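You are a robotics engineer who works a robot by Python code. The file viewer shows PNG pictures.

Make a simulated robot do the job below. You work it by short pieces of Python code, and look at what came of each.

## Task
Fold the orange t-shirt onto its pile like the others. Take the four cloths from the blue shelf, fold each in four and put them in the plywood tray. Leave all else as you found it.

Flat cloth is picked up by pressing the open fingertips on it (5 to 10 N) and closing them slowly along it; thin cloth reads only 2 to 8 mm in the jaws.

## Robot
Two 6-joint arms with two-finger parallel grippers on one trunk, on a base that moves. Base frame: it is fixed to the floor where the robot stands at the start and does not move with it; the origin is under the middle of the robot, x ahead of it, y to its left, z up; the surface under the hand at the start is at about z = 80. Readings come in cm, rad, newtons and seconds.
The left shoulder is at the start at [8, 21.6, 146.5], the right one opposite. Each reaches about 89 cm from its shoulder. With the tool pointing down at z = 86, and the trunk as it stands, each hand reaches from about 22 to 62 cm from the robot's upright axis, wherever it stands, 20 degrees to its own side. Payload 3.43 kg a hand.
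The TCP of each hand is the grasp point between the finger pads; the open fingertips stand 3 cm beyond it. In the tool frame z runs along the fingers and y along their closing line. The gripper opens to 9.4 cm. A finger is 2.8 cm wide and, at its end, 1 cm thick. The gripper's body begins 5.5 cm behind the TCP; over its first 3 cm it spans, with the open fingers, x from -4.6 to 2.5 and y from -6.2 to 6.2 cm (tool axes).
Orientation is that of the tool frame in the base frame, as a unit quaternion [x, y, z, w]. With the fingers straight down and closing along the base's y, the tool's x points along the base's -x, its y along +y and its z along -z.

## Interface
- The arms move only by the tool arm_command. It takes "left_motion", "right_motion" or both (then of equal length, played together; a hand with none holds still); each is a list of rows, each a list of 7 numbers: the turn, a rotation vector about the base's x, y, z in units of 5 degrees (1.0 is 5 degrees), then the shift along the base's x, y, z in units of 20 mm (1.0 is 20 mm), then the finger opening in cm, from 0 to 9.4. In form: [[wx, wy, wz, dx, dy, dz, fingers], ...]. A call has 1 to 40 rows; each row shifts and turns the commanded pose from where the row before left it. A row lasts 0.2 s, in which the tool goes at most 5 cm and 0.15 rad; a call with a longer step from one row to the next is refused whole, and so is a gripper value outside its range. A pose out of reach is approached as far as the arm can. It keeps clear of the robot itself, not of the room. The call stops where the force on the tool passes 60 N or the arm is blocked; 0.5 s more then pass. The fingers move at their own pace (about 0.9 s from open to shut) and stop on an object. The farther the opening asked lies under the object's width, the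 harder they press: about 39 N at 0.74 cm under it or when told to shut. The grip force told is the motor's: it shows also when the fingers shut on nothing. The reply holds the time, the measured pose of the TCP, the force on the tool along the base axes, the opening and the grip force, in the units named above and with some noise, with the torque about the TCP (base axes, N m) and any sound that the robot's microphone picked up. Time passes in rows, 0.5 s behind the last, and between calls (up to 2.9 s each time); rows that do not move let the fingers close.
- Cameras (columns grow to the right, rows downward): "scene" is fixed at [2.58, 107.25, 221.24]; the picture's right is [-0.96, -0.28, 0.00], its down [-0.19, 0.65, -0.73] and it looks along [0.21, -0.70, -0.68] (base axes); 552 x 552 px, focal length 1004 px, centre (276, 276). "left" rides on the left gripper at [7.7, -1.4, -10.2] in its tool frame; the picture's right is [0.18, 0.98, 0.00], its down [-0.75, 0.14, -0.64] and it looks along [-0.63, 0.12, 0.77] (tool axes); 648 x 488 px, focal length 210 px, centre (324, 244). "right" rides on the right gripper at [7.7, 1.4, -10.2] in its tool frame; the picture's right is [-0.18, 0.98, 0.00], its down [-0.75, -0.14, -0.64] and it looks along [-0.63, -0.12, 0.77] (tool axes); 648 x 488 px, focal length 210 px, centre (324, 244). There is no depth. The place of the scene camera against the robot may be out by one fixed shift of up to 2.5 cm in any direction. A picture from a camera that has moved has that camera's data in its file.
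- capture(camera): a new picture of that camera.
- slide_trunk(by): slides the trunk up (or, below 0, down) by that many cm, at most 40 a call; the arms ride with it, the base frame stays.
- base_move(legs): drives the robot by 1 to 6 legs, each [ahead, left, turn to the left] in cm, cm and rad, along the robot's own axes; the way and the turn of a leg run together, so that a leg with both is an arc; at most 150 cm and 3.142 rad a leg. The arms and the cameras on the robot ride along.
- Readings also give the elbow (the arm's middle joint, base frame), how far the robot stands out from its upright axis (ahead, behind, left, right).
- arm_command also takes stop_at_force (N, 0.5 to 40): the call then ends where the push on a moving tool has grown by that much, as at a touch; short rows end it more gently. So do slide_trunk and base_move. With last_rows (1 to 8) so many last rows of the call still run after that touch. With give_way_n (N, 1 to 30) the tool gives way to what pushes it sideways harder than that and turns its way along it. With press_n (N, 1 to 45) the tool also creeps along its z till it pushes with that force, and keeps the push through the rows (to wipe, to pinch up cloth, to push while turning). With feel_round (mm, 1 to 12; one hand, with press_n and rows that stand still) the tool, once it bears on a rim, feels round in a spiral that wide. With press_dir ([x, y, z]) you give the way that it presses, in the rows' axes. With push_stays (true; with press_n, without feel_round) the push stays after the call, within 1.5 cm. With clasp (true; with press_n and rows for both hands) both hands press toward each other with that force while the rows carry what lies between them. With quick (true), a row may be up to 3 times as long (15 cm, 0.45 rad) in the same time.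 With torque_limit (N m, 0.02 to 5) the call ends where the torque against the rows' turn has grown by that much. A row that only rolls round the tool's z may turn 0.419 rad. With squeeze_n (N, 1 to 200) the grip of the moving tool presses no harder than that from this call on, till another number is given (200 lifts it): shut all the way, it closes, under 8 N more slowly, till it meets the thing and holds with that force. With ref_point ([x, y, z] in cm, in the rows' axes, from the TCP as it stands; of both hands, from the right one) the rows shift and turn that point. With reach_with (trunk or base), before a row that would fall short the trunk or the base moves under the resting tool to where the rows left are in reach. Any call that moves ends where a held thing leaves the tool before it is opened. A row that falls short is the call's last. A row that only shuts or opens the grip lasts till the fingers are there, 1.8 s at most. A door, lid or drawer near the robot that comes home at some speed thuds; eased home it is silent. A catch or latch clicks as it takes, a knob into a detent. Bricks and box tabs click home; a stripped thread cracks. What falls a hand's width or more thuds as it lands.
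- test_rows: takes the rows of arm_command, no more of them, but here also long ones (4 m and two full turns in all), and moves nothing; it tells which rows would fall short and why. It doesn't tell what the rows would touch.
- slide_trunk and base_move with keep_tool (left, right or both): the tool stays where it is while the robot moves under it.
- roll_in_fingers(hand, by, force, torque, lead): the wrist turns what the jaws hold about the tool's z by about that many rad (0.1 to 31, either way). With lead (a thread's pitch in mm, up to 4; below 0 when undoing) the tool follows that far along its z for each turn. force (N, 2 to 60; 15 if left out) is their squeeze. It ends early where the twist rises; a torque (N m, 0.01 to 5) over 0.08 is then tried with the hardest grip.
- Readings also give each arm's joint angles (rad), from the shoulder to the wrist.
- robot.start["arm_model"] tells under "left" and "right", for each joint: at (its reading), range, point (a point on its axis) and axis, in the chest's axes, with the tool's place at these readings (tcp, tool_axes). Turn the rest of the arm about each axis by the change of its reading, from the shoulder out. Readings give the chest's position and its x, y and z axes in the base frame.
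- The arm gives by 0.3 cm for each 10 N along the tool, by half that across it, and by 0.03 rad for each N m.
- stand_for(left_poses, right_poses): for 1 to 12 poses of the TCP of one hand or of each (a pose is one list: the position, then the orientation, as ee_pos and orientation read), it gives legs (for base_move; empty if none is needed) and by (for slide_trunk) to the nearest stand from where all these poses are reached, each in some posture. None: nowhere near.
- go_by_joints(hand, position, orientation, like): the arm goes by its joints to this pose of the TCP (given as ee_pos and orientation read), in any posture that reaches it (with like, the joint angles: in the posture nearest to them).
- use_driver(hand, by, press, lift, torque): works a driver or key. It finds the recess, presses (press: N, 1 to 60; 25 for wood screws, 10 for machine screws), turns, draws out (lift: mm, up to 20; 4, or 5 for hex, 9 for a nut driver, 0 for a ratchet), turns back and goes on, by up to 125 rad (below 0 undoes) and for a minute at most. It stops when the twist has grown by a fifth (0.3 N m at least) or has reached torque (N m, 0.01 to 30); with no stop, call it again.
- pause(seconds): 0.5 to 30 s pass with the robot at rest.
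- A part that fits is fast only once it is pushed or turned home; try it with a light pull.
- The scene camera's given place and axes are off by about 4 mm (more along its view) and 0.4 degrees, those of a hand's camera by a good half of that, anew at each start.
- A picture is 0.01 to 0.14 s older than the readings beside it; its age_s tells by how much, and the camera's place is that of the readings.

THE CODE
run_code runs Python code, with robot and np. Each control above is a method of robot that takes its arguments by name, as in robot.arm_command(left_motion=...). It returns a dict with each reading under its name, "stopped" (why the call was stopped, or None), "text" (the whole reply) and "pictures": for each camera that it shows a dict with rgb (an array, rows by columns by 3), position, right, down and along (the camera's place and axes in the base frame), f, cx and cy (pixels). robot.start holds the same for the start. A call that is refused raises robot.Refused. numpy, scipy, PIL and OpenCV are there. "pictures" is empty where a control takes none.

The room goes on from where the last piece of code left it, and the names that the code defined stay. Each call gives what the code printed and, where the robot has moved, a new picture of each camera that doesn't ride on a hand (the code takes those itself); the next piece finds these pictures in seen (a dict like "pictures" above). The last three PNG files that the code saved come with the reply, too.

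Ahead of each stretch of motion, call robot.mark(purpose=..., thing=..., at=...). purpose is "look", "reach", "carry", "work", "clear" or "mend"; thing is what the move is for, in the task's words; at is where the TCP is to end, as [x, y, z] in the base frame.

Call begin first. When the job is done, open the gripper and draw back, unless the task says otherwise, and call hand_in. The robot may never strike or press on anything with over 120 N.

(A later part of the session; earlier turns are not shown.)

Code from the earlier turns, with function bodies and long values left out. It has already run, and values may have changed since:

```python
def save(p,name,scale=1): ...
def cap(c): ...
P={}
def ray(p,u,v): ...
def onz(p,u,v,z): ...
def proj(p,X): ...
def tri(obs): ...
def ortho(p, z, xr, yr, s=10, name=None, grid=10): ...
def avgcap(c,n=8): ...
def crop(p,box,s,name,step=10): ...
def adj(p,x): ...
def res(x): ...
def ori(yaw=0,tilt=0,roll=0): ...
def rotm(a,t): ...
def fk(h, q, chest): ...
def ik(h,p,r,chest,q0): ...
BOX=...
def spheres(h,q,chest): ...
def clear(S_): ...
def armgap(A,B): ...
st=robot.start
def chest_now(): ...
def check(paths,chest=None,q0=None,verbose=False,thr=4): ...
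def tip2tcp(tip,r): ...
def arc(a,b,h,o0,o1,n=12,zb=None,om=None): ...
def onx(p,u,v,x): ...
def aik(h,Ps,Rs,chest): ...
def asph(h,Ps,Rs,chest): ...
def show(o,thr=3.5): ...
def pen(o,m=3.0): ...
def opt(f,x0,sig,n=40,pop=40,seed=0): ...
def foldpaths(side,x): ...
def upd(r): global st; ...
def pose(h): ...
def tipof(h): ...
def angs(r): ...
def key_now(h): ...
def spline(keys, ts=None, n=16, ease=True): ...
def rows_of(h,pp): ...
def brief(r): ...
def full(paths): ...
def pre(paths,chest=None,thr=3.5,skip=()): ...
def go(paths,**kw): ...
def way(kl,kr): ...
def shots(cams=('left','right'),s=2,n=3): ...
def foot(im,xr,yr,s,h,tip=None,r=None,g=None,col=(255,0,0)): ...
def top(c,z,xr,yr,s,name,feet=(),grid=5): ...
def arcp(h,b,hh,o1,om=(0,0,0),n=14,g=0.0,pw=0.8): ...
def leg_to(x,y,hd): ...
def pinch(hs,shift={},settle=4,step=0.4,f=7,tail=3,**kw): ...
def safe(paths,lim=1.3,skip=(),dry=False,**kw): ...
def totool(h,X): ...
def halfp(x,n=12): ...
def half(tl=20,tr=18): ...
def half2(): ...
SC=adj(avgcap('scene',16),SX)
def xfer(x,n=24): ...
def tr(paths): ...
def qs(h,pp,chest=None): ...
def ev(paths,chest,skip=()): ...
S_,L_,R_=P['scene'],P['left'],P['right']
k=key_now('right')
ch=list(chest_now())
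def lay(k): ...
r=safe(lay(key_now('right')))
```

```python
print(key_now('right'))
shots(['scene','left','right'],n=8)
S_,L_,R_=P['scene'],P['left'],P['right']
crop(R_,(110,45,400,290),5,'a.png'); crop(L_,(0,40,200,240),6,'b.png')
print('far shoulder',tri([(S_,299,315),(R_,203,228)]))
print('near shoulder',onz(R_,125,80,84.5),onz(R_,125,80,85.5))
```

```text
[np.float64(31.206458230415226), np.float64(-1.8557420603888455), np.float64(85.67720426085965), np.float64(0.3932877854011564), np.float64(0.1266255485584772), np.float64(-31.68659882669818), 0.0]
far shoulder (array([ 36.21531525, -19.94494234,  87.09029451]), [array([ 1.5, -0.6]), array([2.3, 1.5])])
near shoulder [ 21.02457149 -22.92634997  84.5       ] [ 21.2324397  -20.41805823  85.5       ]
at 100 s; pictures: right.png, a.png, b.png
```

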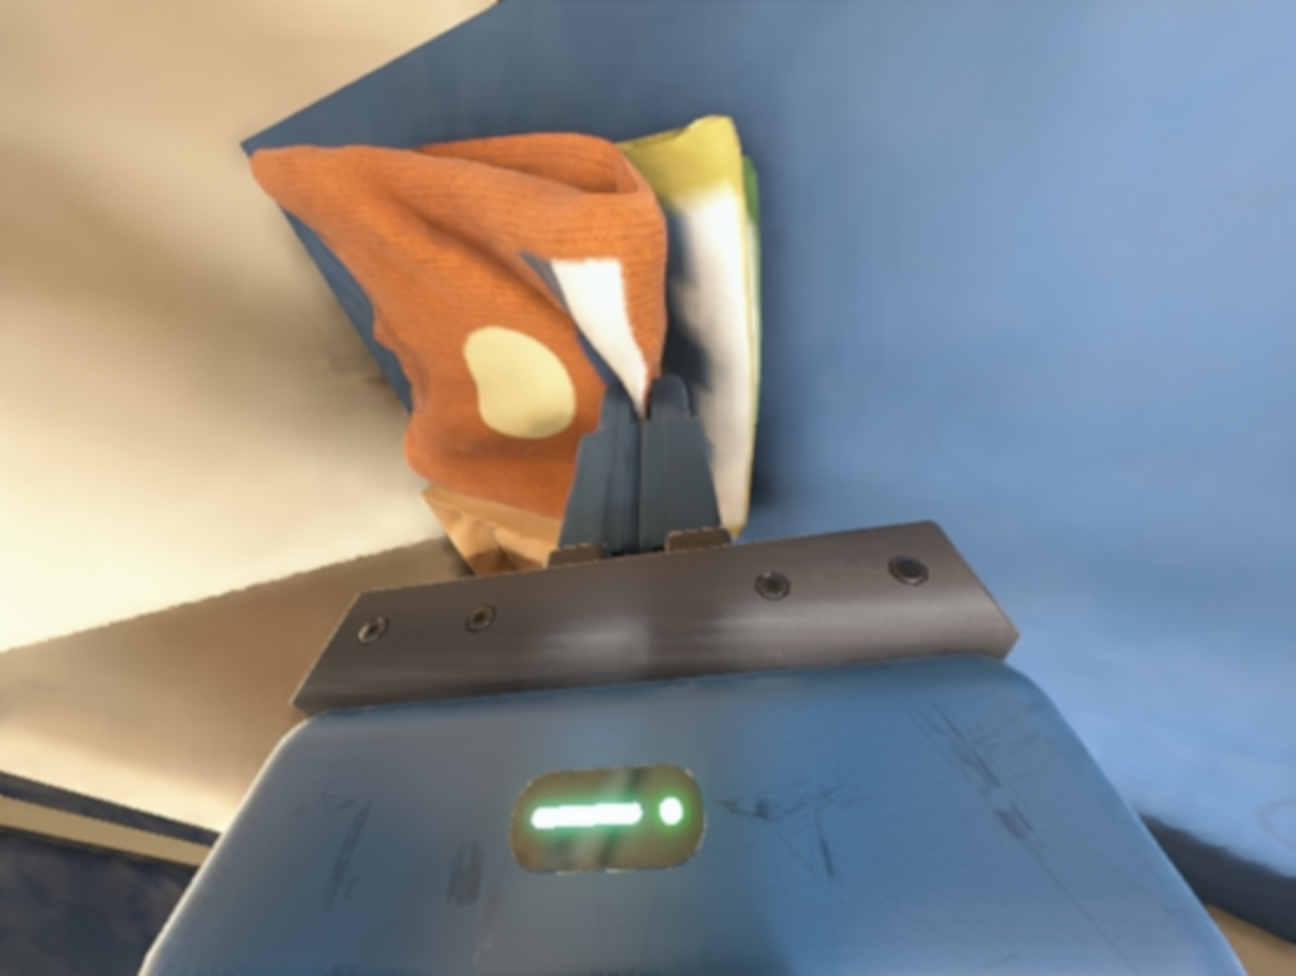

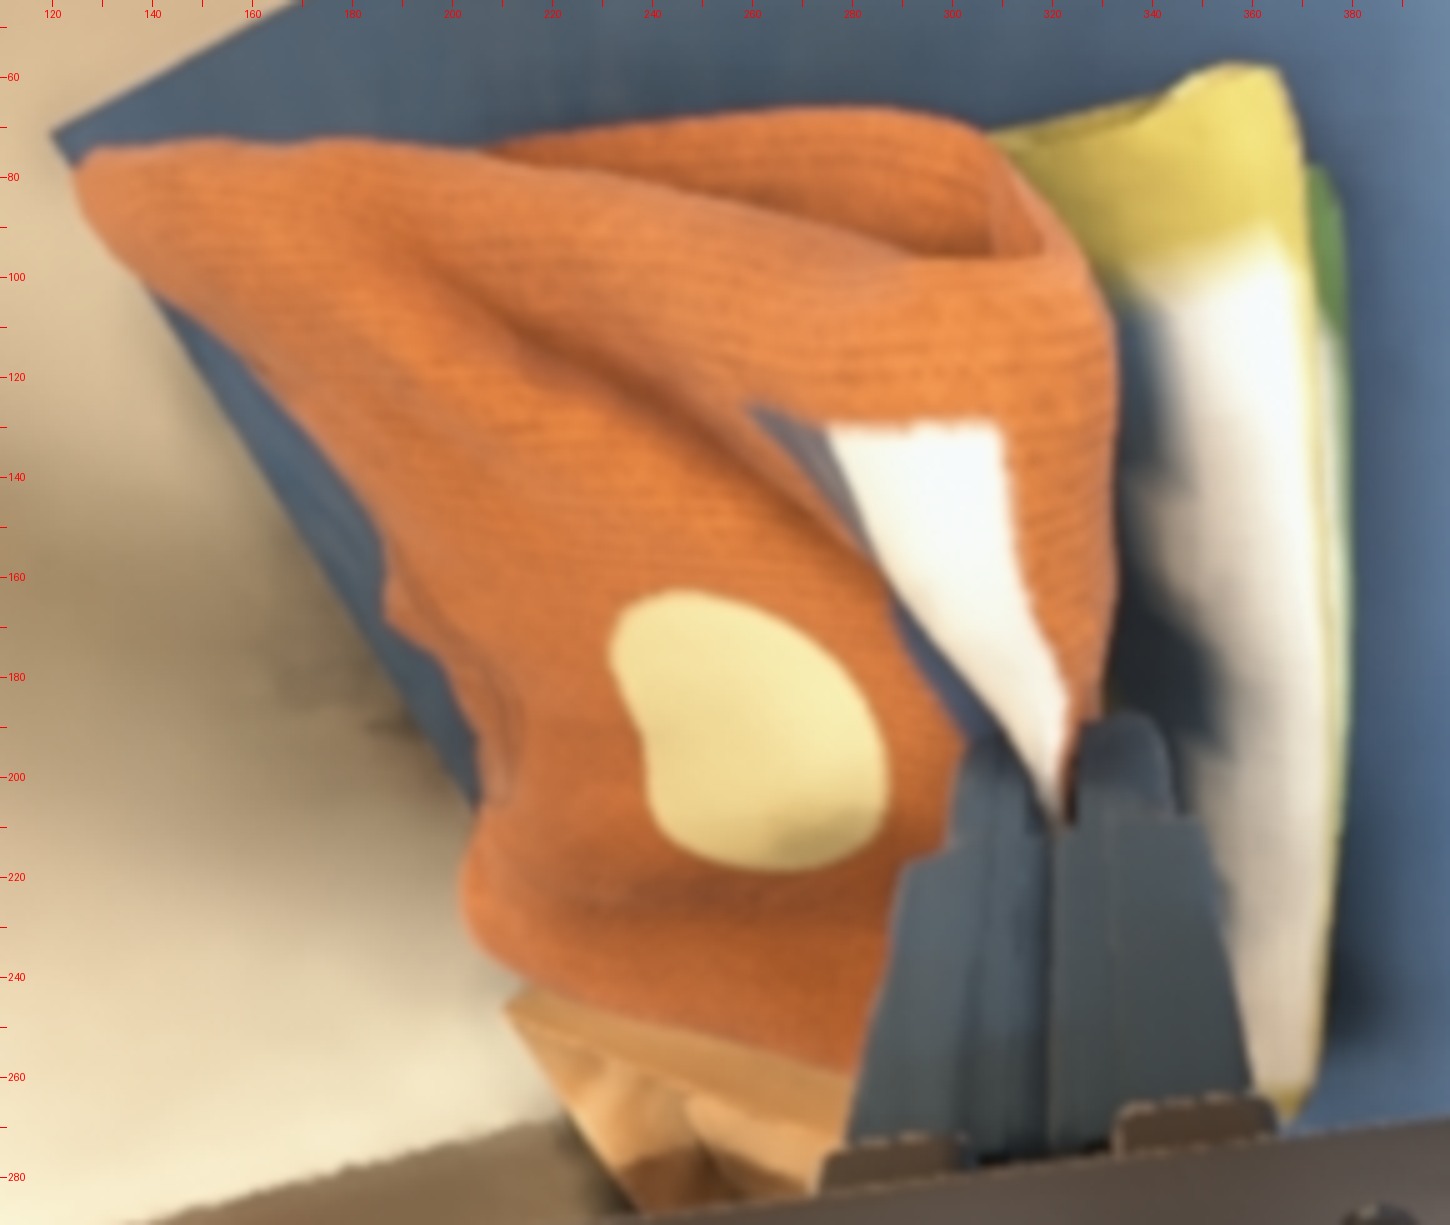

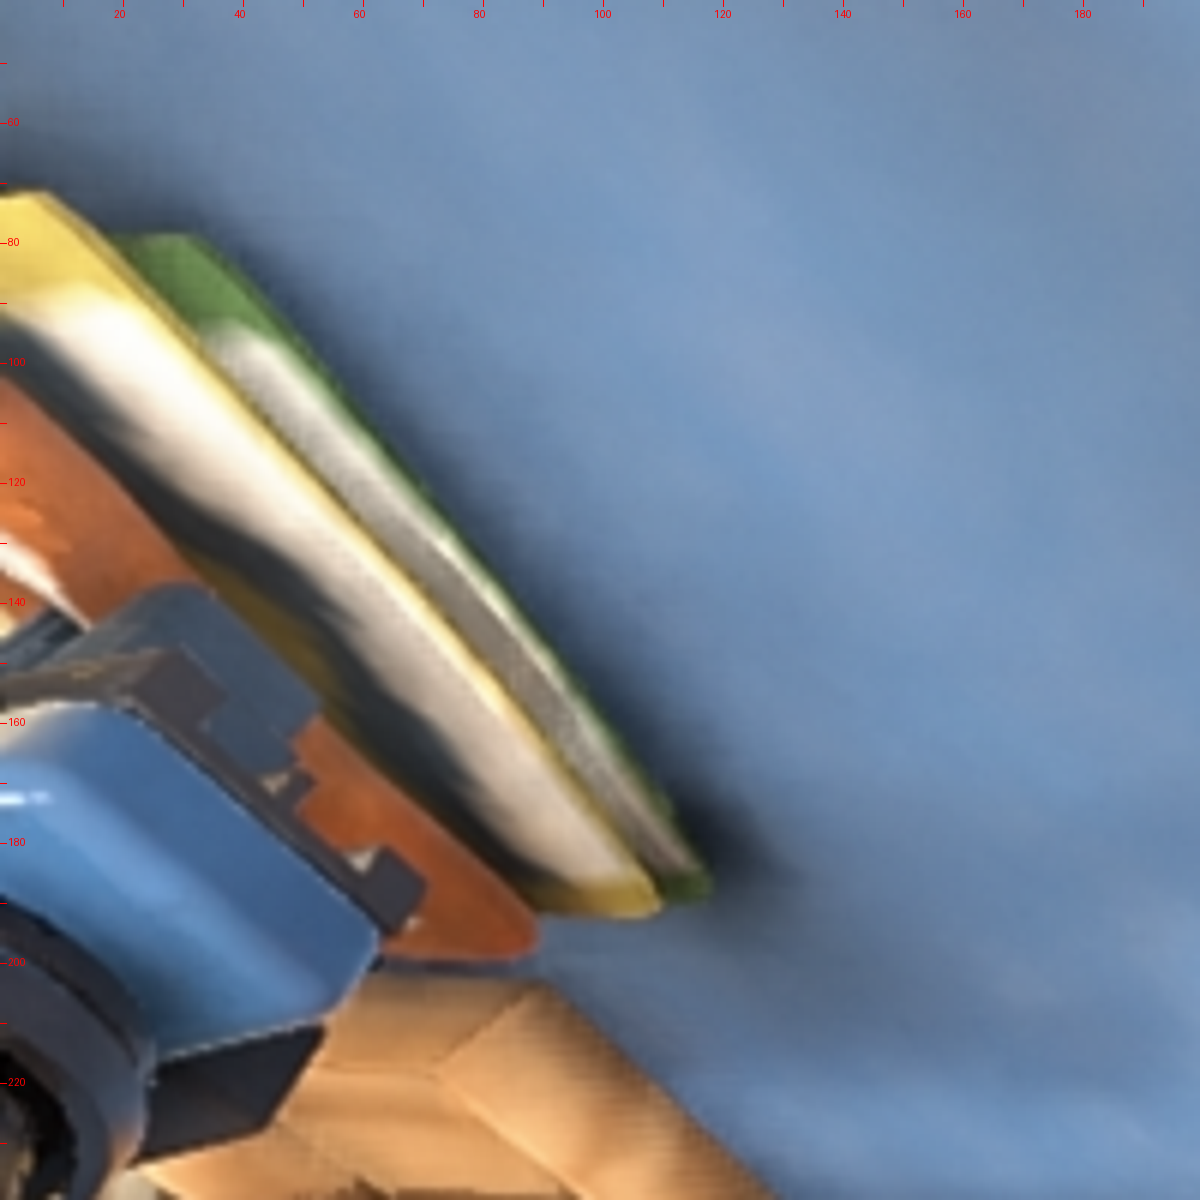

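```python
r=safe({'right':spline([key_now('right'),[31.8,0.0,85.4,0,0,-36,0]],n=5)})
if r:
    robot.mark(purpose='clear',thing='orange t-shirt: let go',at=[27,8,97])
    k=key_now('right')
    r=safe({'right':spline([k,[31.8,0.1,85.5,0,0,-36,2.2],[31.6,3.2,86.6,0,3,-32,2.4],[29,6,91,0,12,-18,2.8],[27,6,96,0,16,-10,3.0]],[0,.25,.5,.76,1],n=16,ease=False)})
shots(['scene','left','right'],n=6); crop(P['scene'],(230,290,410,470),6,'a.png'); top('right',85,(15,48),(-28,8),30,'b.png'); save(P['right'],'right.png',2)
```

```text
{'l:redshelf': (2.5, 0, 'wrist')}
   right rows 5 max step 0.56 0.02
t 101.4 stopped: None chest [ -8.02   7.02 150.11  -0.  ]
  left tip [30.12 38.   96.97] ang [-11.9   9.8  -5. ] F [0.0, 0.3, 0.2] gap 4.98 grip 0.1
  right tip [3.179e+01 2.000e-02 8.541e+01] ang [ -0.1   0.  -36.2] F [0.1, -0.3, -0.4] gap 0.45 grip 37.9
  >> right joints allow a turn about the tool's z of: [2.269, -3.665]
{'l:redshelf': (2.5, 0, 'wrist'), 'r:in:joint': (2.5, 16, 'j1')}
   right rows 16 max step 1.69 0.083
t 105.1 stopped: None chest [ -8.02   7.02 150.11  -0.  ]
  left tip [30.12 38.01 96.96] ang [-11.9   9.8  -5. ] F [0.0, 0.3, 0.3] gap 4.98 grip 0.0
  right tip [26.95  5.99 96.  ] ang [-0.  15.9 -9.7] F [1.0, 1.2, -0.8] gap 2.85 grip 0.0
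  >> right joints allow a turn about the tool's z of: [2.094, -3.84]
at 105 s; pictures: scene, a.png, b.png, right.png
```

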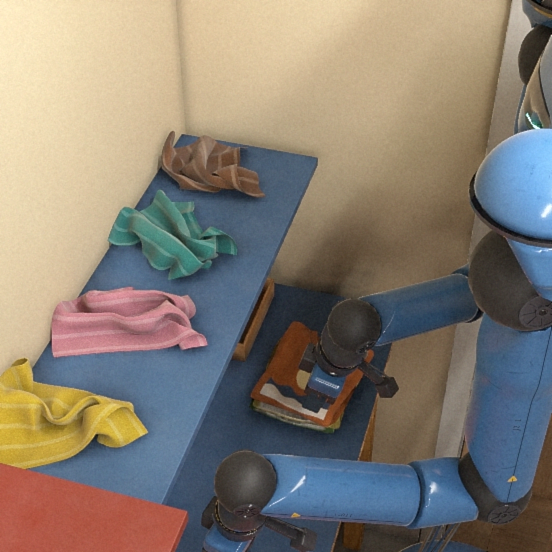

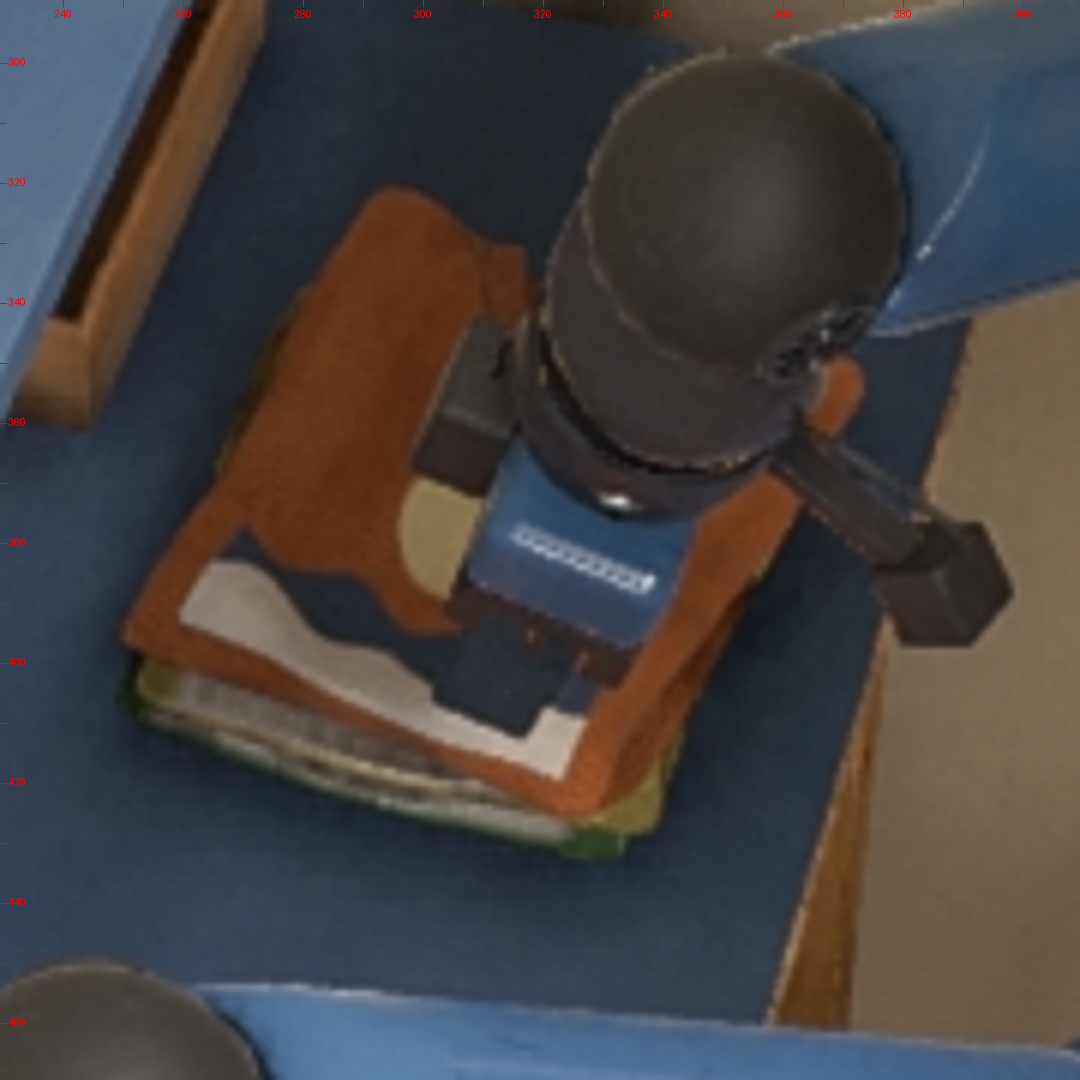

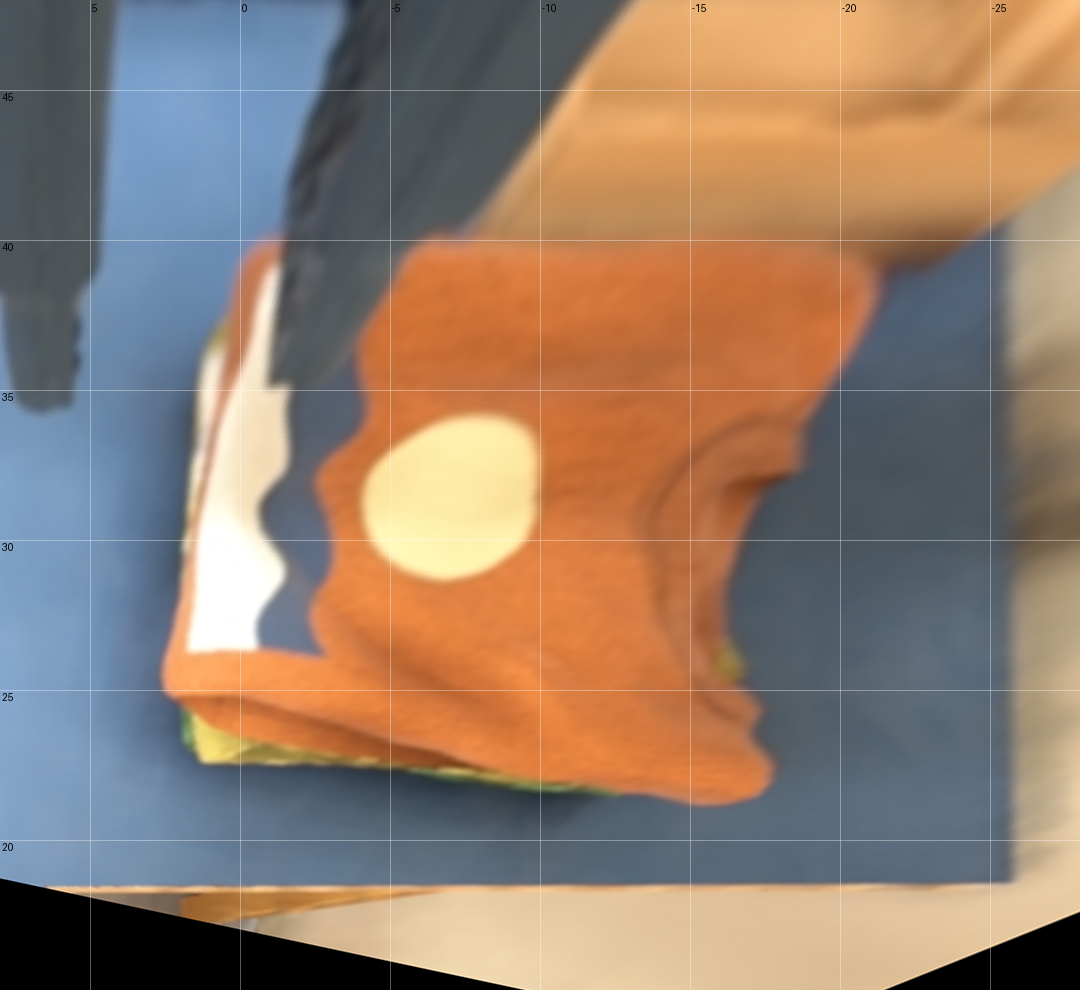

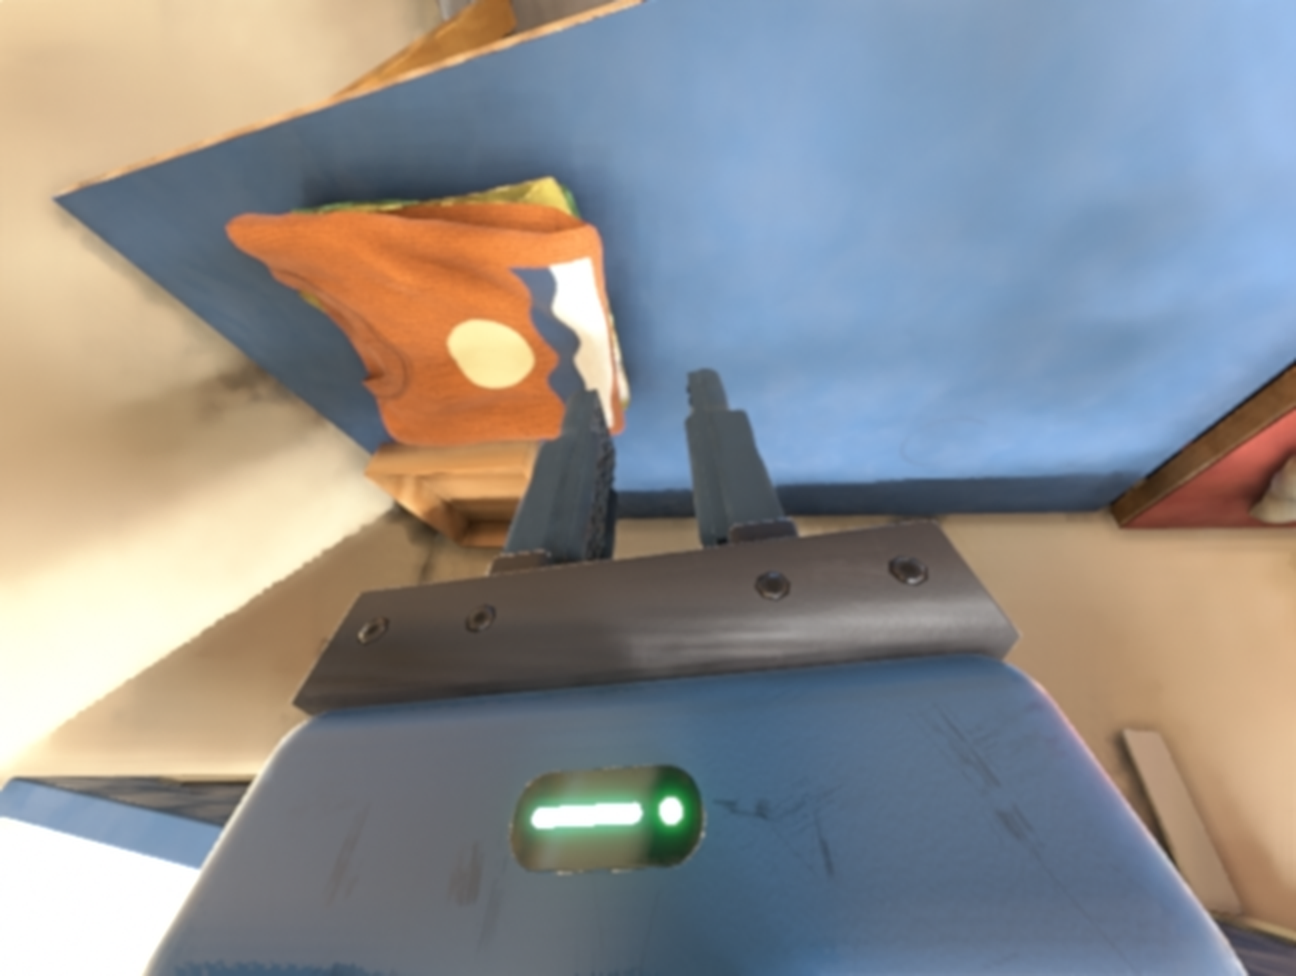

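```python
S_,L_,R_=P['scene'],P['left'],P['right']
for n,a,b in [('far fold',(230.5,396),(311,215)),('near fold',(327,425),(297,113)),('far shoulder',(294,322),(196,219)),('near shoulder',(372,352),(114,114)),('far collar',(316.5,331),(182,191)),('white far',(239.5,393),(306,212)),('white near',(323.5,419.5),(294,129.5)),('yellow near fold',(338.5,428),(277,88.5))]:
    X,e=tri([(S_,*a),(R_,*b)]); print(n,X.round(1),e)
crop(R_,(0,360,130,488),8,'a.png'); crop(L_,(0,380,110,488),8,'b.png')
```

```text
far fold [44.3 -2.3 80.9] [array([-0. ,  0.5]), array([-0.4,  0.4])]
near fold [25.3  2.3 84.7] [array([0.7, 0.9]), array([-0.5,  2.4])]
far shoulder [ 36.9 -18.5  86.6] [array([ 1. , -1.4]), array([ 2.2, -0.3])]
near shoulder [ 21.2 -14.6  86.9] [array([ 0.9, -0.2]), array([2.4, 1.5])]
far collar [ 32.8 -19.2  84.4] [array([ 0.1, -0.2]), array([ 0.3, -0. ])]
white far [42.8 -2.7 81.6] [array([0., 1.]), array([-0.7,  0.8])]
white near [26.1  1.9 85.6] [array([0. , 0.1]), array([-0.1,  0.3])]
yellow near fold [23.7  0.2 82. ] [array([0.4, 0.4]), array([-0.1,  1.4])]
at 105 s; pictures: a.png, b.png
```

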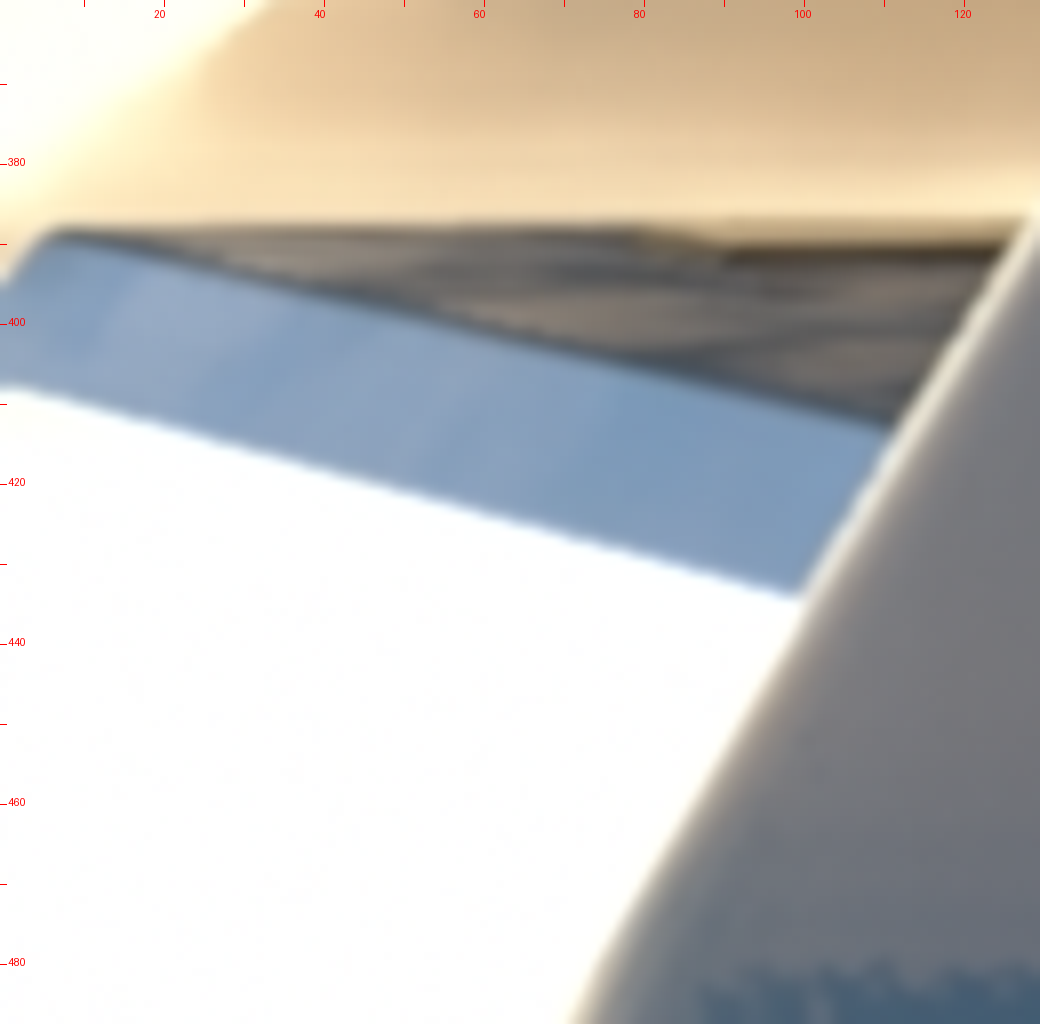

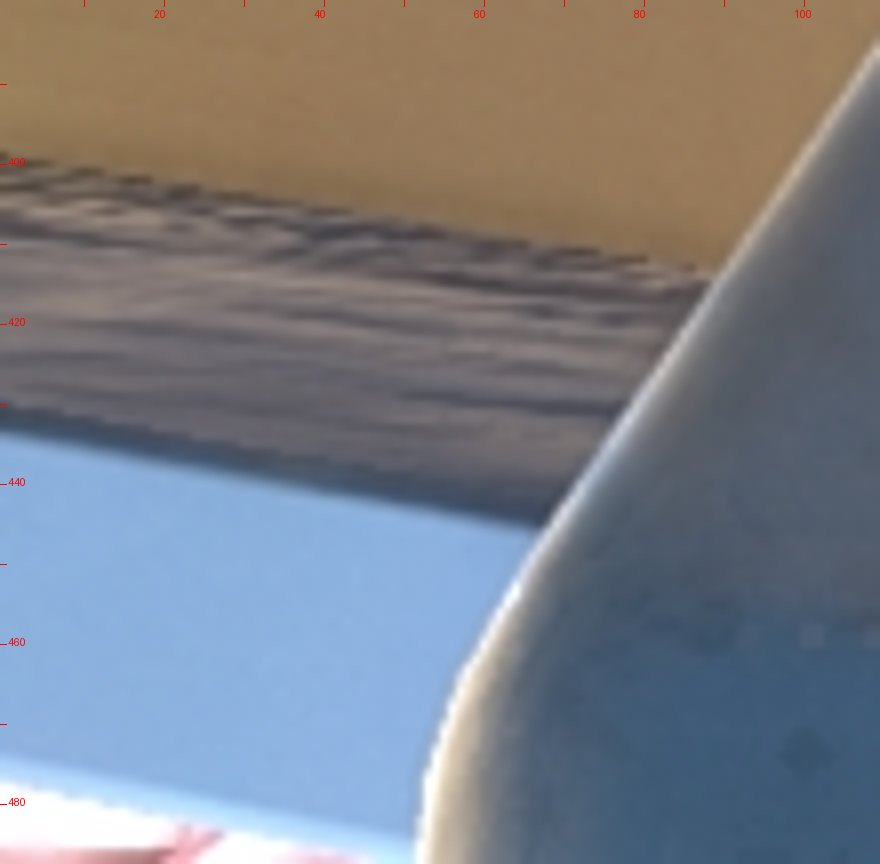

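```python
for n,a,b in [('far fold',(251,396),(311,215)),('white far',(260,393.3),(306,212))]:
    X,e=tri([(S_,*a),(R_,*b)]); print(n,X.round(1),e)
def yline(obs):
    A=[];b=[]
    for p,u,v in obs:
        d=ray(p,u,v); n=np.array([d[2],-d[0]]); n/=np.linalg.norm(n); A.append(n); b.append(n@p['position'][[0,2]])
    return np.linalg.lstsq(np.array(A),np.array(b),rcond=None)[0].round(2)
print('front top',yline([(L_,20,478.5),(SC,256,290)]),yline([(R_,50,421),(SC,256,290)]))
print('front bottom',onx(L_,20,436,37.7).round(1),onx(R_,50,399,37.7).round(1),'back bottom',onx(L_,20,403,62.8).round(1), 'end',onx(R_,6,389,37.7).round(1))
print(onz(SC,317.5,157.5,113.5).round(1))
```

```text
far fold [39.8 -0.3 84.8] [array([-0.1, -0.2]), array([ 0.1, -0.1])]
white far [38.2 -0.6 85.7] [array([-0. ,  0.2]), array([-0.2,  0.2])]
front top [ 37.8  112.89] [ 37.73 113.11]
front bottom [ 37.7  20.2 111.3] [ 37.7 -26.4 111.5] back bottom [ 62.8 -13.  111.4] end [ 37.7 -34.6 111.5]
[ 37.2 -33.3 113.5]
at 105 s; pictures: none, as the robot has not moved
```

```python
BOX['shelf']=([37.6,-35,111.1],[64,43.5,113.1]); BOX['pile']=([21,-19.5,80],[40,2.3,86.8])
robot.mark(purpose='reach',thing='pink cloth on the blue shelf',at=[31,2,125])
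pp={'left':spline([key_now('left'),[28.5,32,106,-16,26,-4,4]],n=10),'right':spline([key_now('right'),[27.5,-1,105,3,24,0,3.4]],n=10)}
r=safe(pp)
shots(['scene','left','right'],n=6); crop(P['scene'],(230,290,410,470),6,'a.png'); top('right',85.5,(15,48),(-28,8),30,'b.png'); save(P['right'],'right.png',2)
```

```text
{'l:joint': (2.7, 10, 'j4'), 'l:redshelf': (2.5, 0, 'wrist'), 'l:trunk': (2.3, 10, 'upper'), 'r:in:joint': (2.6, 0, 'j1')}
   left rows 10 max step 1.4 0.038
   right rows 10 max step 1.52 0.031
t 107.5 stopped: None chest [ -8.06   6.99 150.11  -0.  ]
  left tip [ 28.45  31.96 106.02] ang [-16.3  26.4  -3.8] F [-0.2, 1.4, -0.4] gap 4.08 grip 0.1
  right tip [ 27.56  -1.02 105.  ] ang [ 2.8 23.7 -0.3] F [1.7, 0.9, -3.1] gap 3.45 grip 0.0
  >> left joints allow a turn about the tool's z of: [2.443, -3.491]
  >> right joints allow a turn about the tool's z of: [2.443, -3.491]
at 107 s; pictures: scene, a.png, b.png, right.png
```

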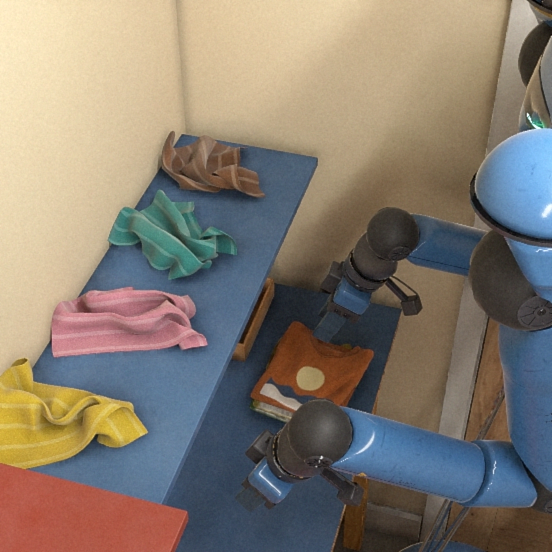

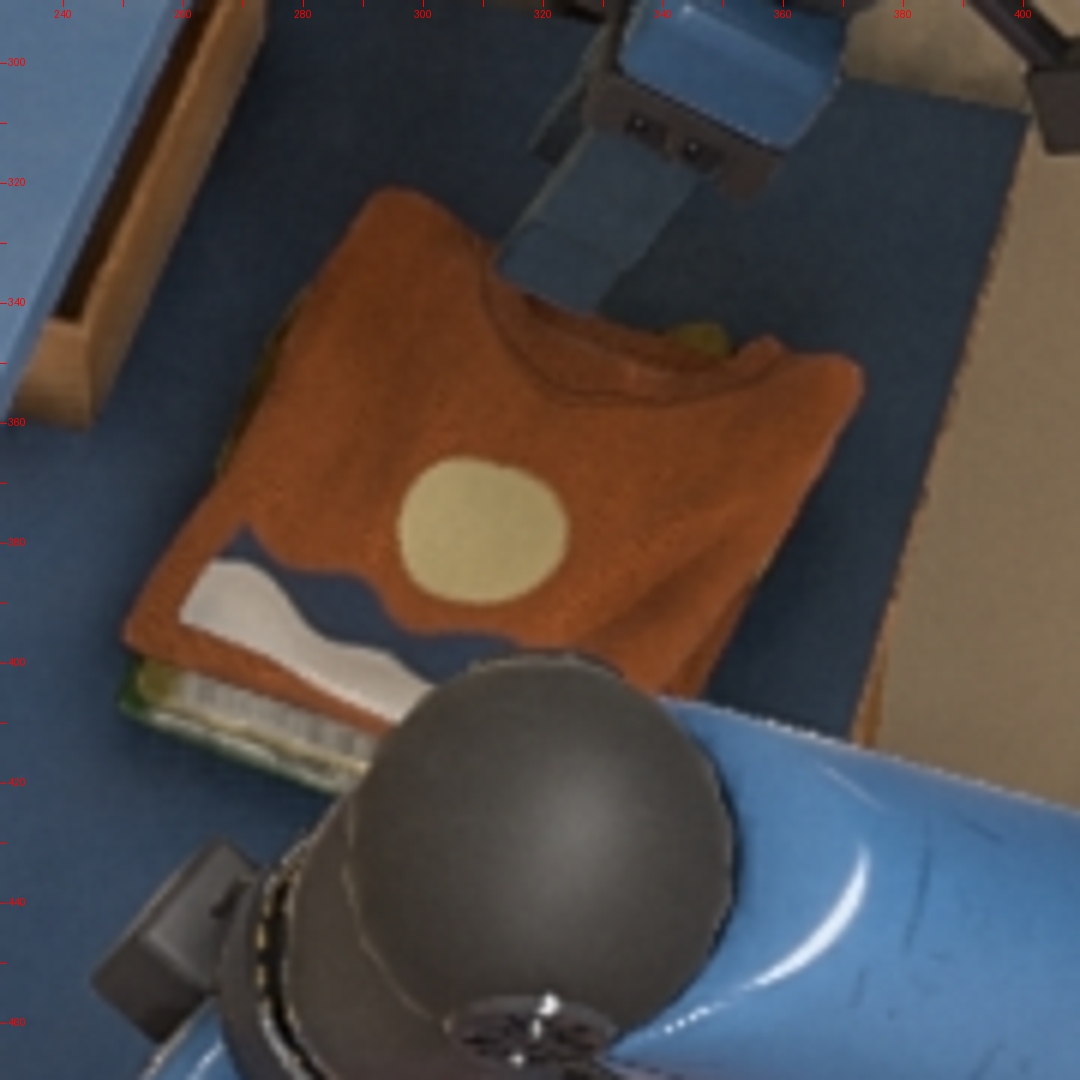

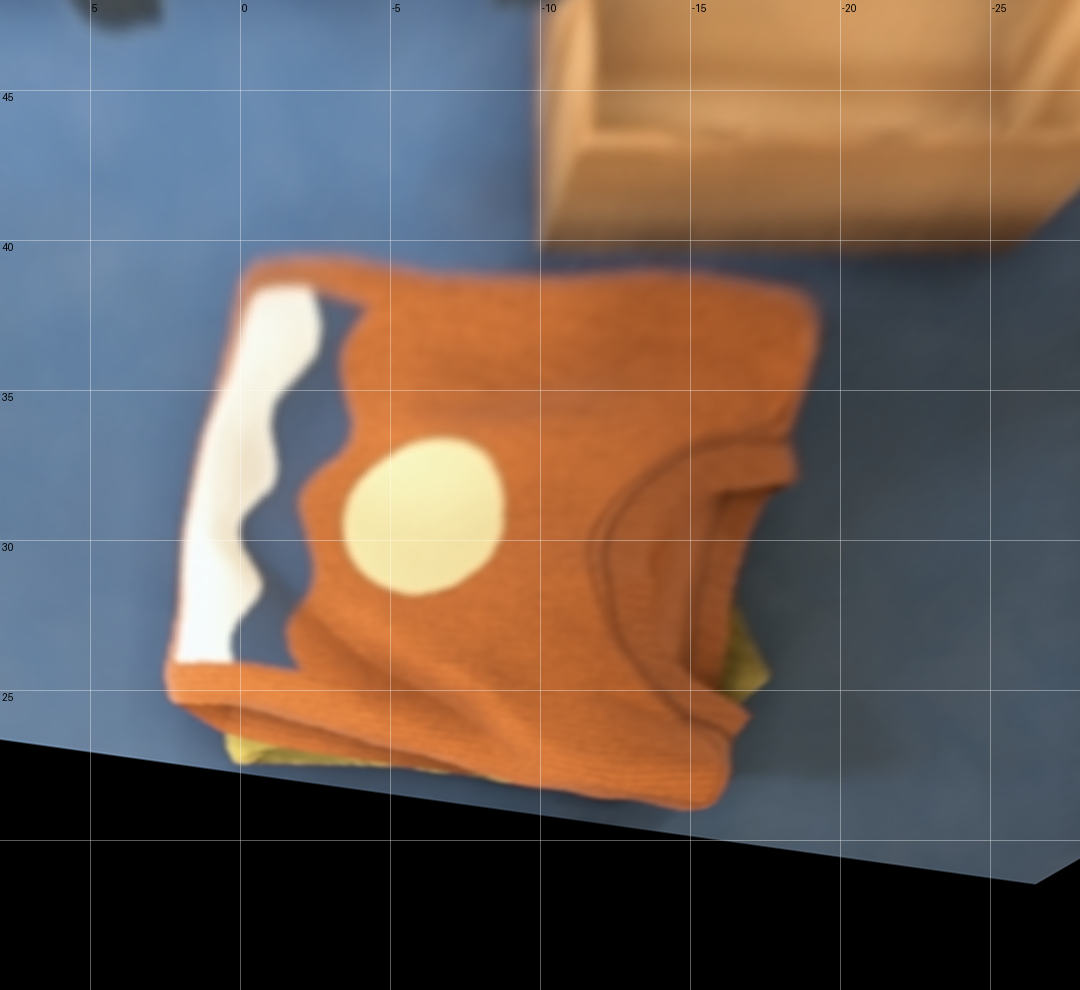

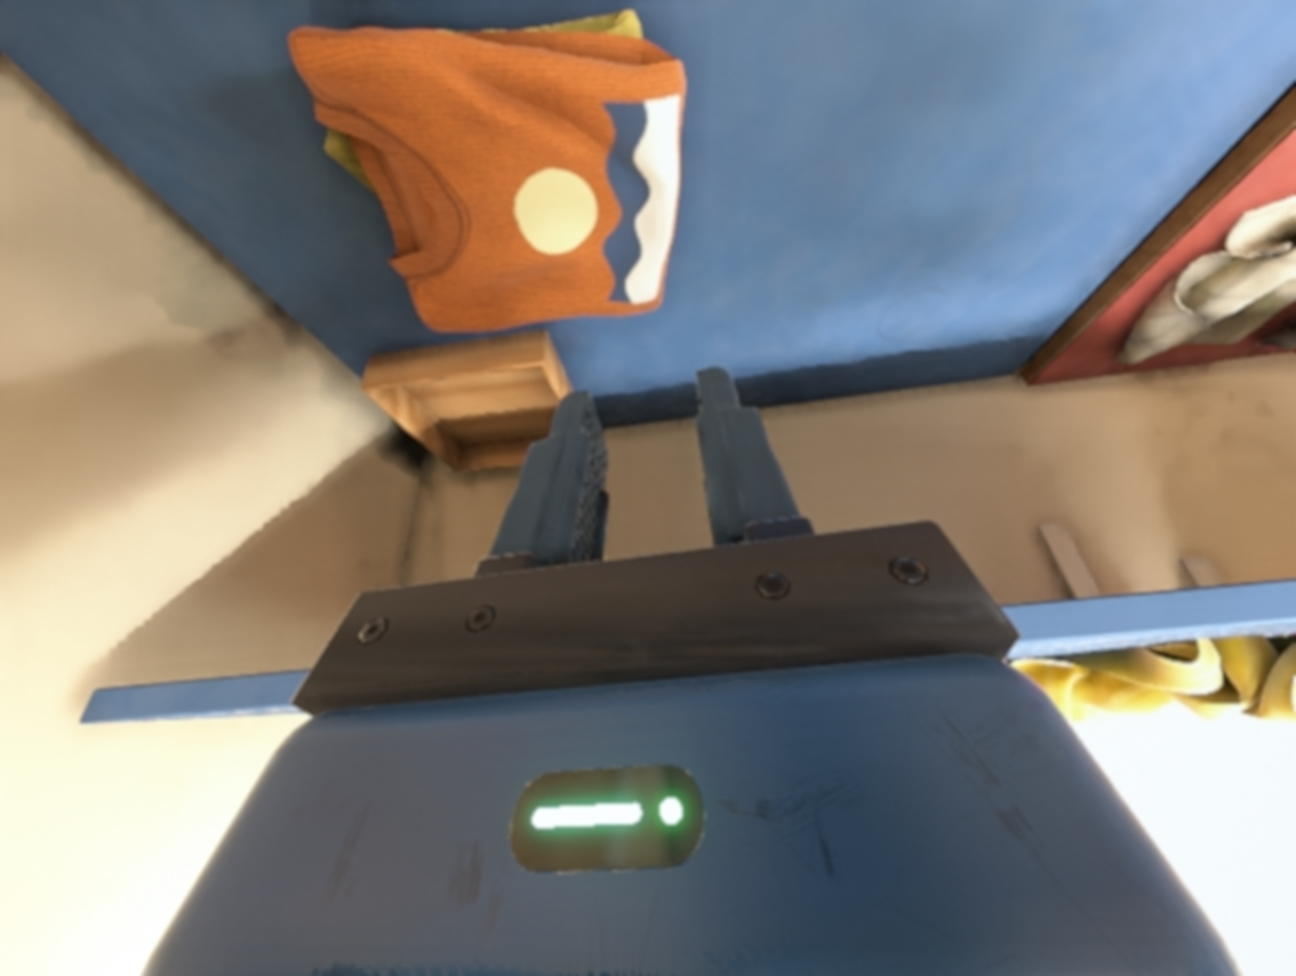

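```python
robot.mark(purpose='work',thing='orange t-shirt: square it on the pile',at=[31.3,-8.6,87.6])
r=safe({'right':spline([key_now('right'),[29.8,-6.5,93,-7,8,0,8.0],[30.5,-7.3,87.5,-10,1,0,8.0],[30.5,-7.3,85.4,-10,0,0,8.0]],[0,.5,.82,1],n=14)})
if r:
    r=upd(robot.arm_command(right_motion=[[0,0,0,0,0,0,8.0]]*5,press_n=3)); brief(r)
    shots(['right']); top('right',85.3,(15,48),(-28,8),30,'b.png',['right'])
```

```text
{'r:shelf': (3.3, 12, 'ball'), 'l:joint': (2.7, 0, 'j4'), 'l:trunk': (2.2, 0, 'upper')}
   right rows 14 max step 2.21 0.053
t 110.6 stopped: None chest [ -8.02   7.03 150.12  -0.  ]
  left tip [ 28.48  31.99 106.  ] ang [-16.4  26.3  -3.9] F [-0.5, 1.3, -0.3] gap 4.08 grip 0.1
  right tip [30.49 -7.33 85.48] ang [-9.8  0.1 -0.1] F [0.6, -0.6, 3.4] gap 7.8 grip 0.1
  >> right joints allow a turn about the tool's z of: [2.618, -3.316]
t 112.2 stopped: None chest [ -8.04   7.03 150.11  -0.  ]
  left tip [ 28.46  31.99 106.  ] ang [-16.4  26.3  -3.9] F [-0.5, 1.4, -0.3] gap 4.08 grip 0.1
  right tip [30.49 -7.28 85.51] ang [-9.8  0.5  0. ] F [0.5, -0.5, 2.4] gap 7.98 grip 0.0
  >> right joints allow a turn about the tool's z of: [2.618, -3.316]
at 112 s; pictures: scene, right.png, b.png
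```

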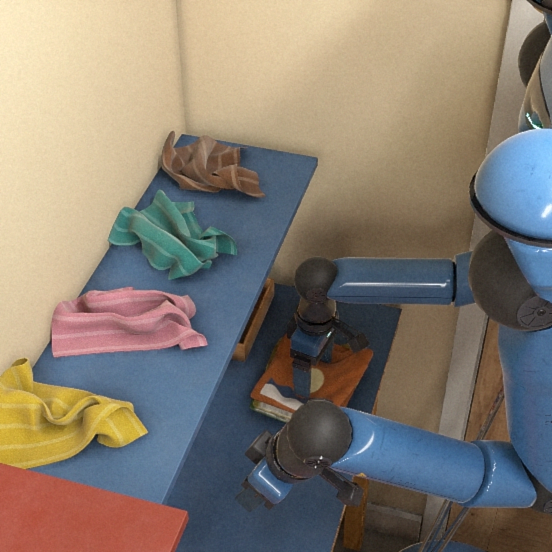

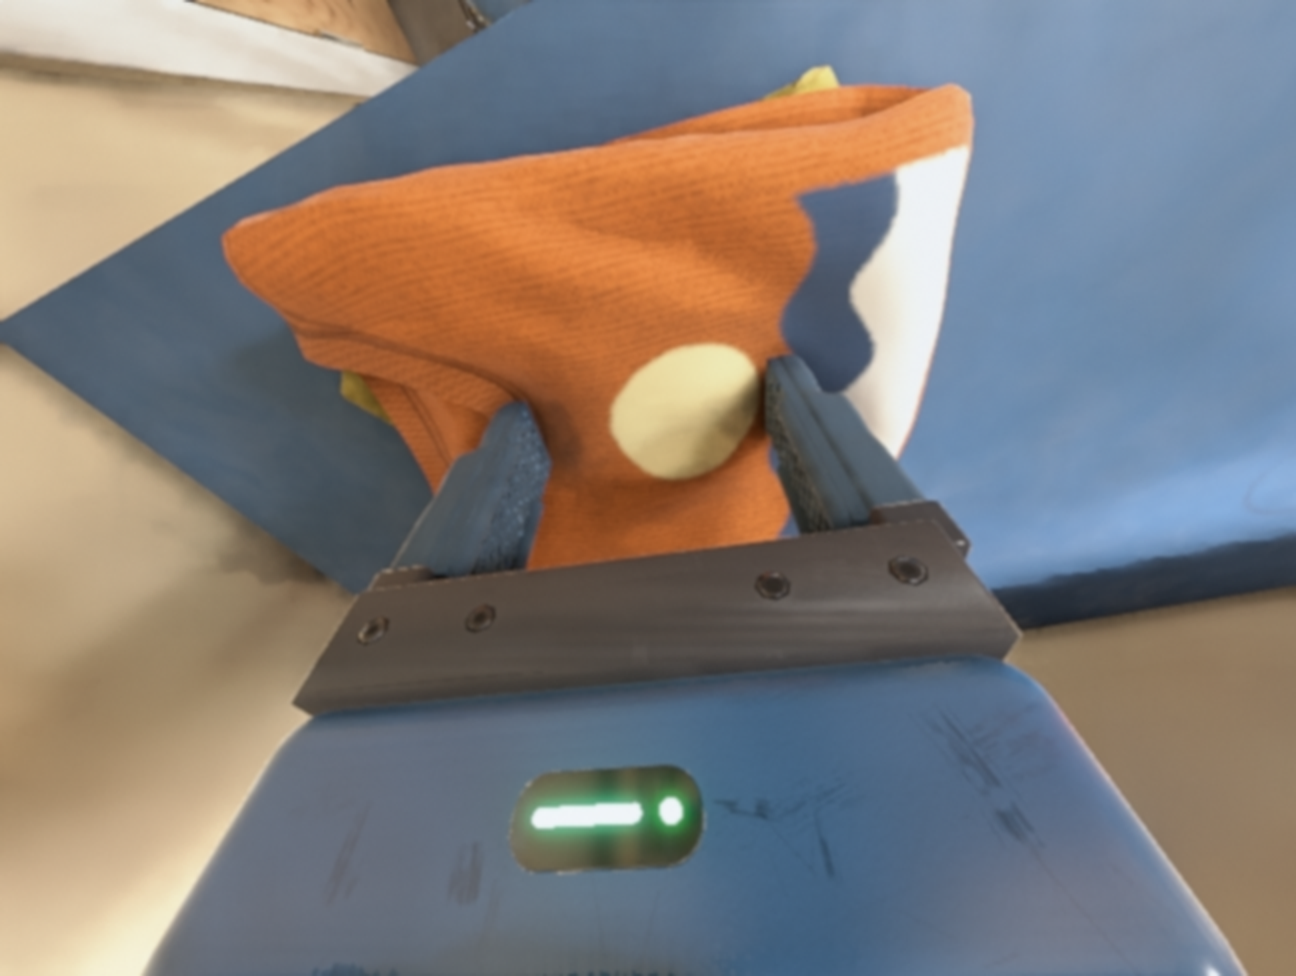

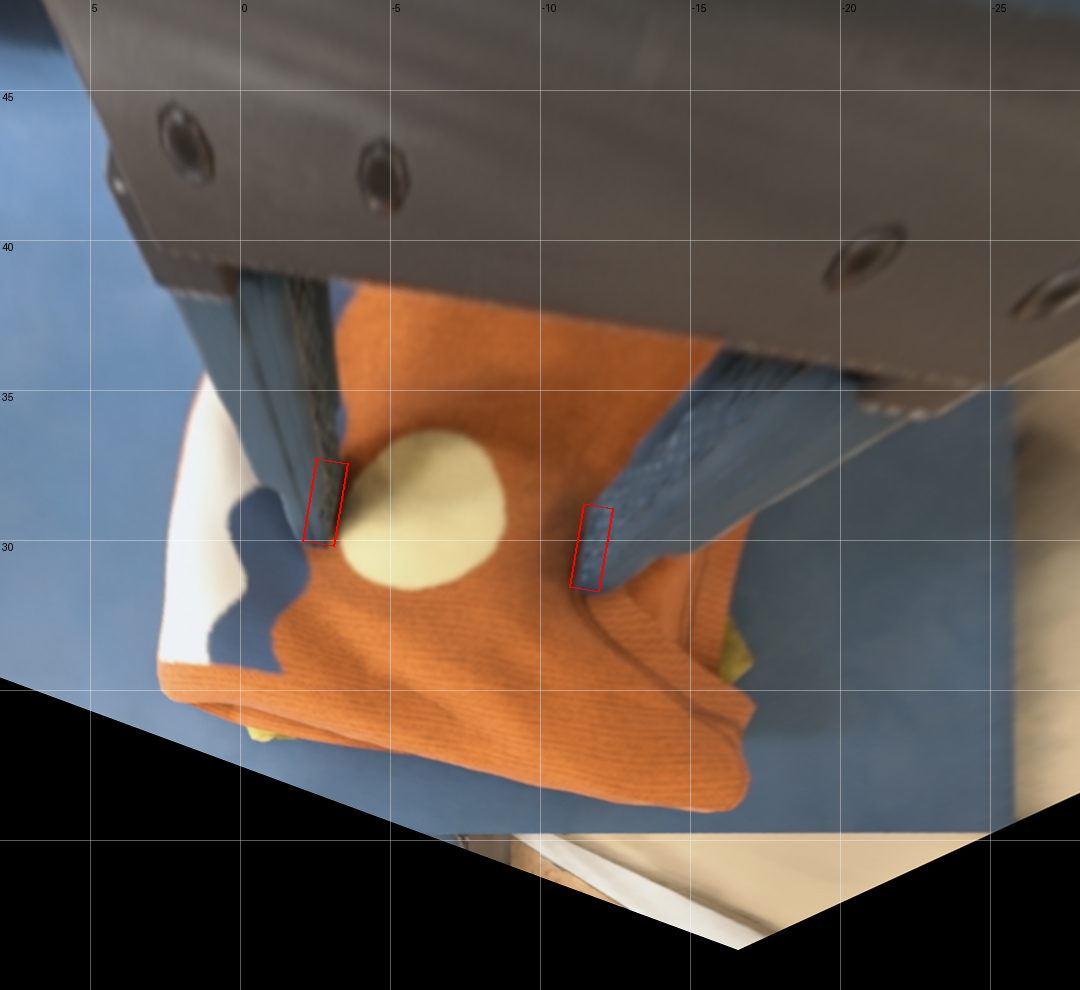

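```python
r=safe({'right':spline([key_now('right'),[30.5,-7.3,84.75,-10,0,0,8.0]],n=3)})
if r and st['right_ft_force'][2]<12:
    r=safe({'right':spline([key_now('right'),[31.3,-8.6,tipof('right')[2]-0.03,0,0,0,8.0]],n=7)})
    shots(['scene','right']); top('right',85.3,(15,48),(-28,8),30,'b.png',['right']); crop(P['scene'],(230,290,410,470),6,'a.png')
```

```text
{'l:joint': (2.7, 0, 'j4'), 'l:trunk': (2.2, 0, 'upper')}
   right rows 3 max step 0.32 0.004
t 113.1 stopped: None chest [ -8.17   7.1  150.13  -0.  ]
  left tip [ 28.38  32.04 106.01] ang [-16.2  26.4  -3.9] F [-0.6, 1.3, -0.2] gap 4.08 grip 0.1
  right tip [30.52 -7.29 85.09] ang [-9.8  0.  -0.2] F [-0.3, 2.4, 9.7] gap 7.98 grip 0.0
  >> right joints allow a turn about the tool's z of: [2.618, -3.316]
{'r:shelf': (2.8, 7, 'ball'), 'l:joint': (2.7, 0, 'j4'), 'l:trunk': (2.2, 0, 'upper')}
   right rows 7 max step 0.29 0.032
t 114.7 stopped: None chest [ -8.19   7.15 150.12  -0.  ]
  left tip [ 28.37  32.07 106.02] ang [-16.2  26.4  -3.9] F [-0.6, 1.3, -0.3] gap 4.08 grip 0.1
  right tip [31.14 -8.47 85.04] ang [-0.7 -0.3  0.1] F [-4.4, 3.3, 11.3] gap 7.95 grip 0.1
  >> right joints allow a turn about the tool's z of: [2.793, -3.142]
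at 115 s; pictures: scene, right.png, b.png, a.png
```

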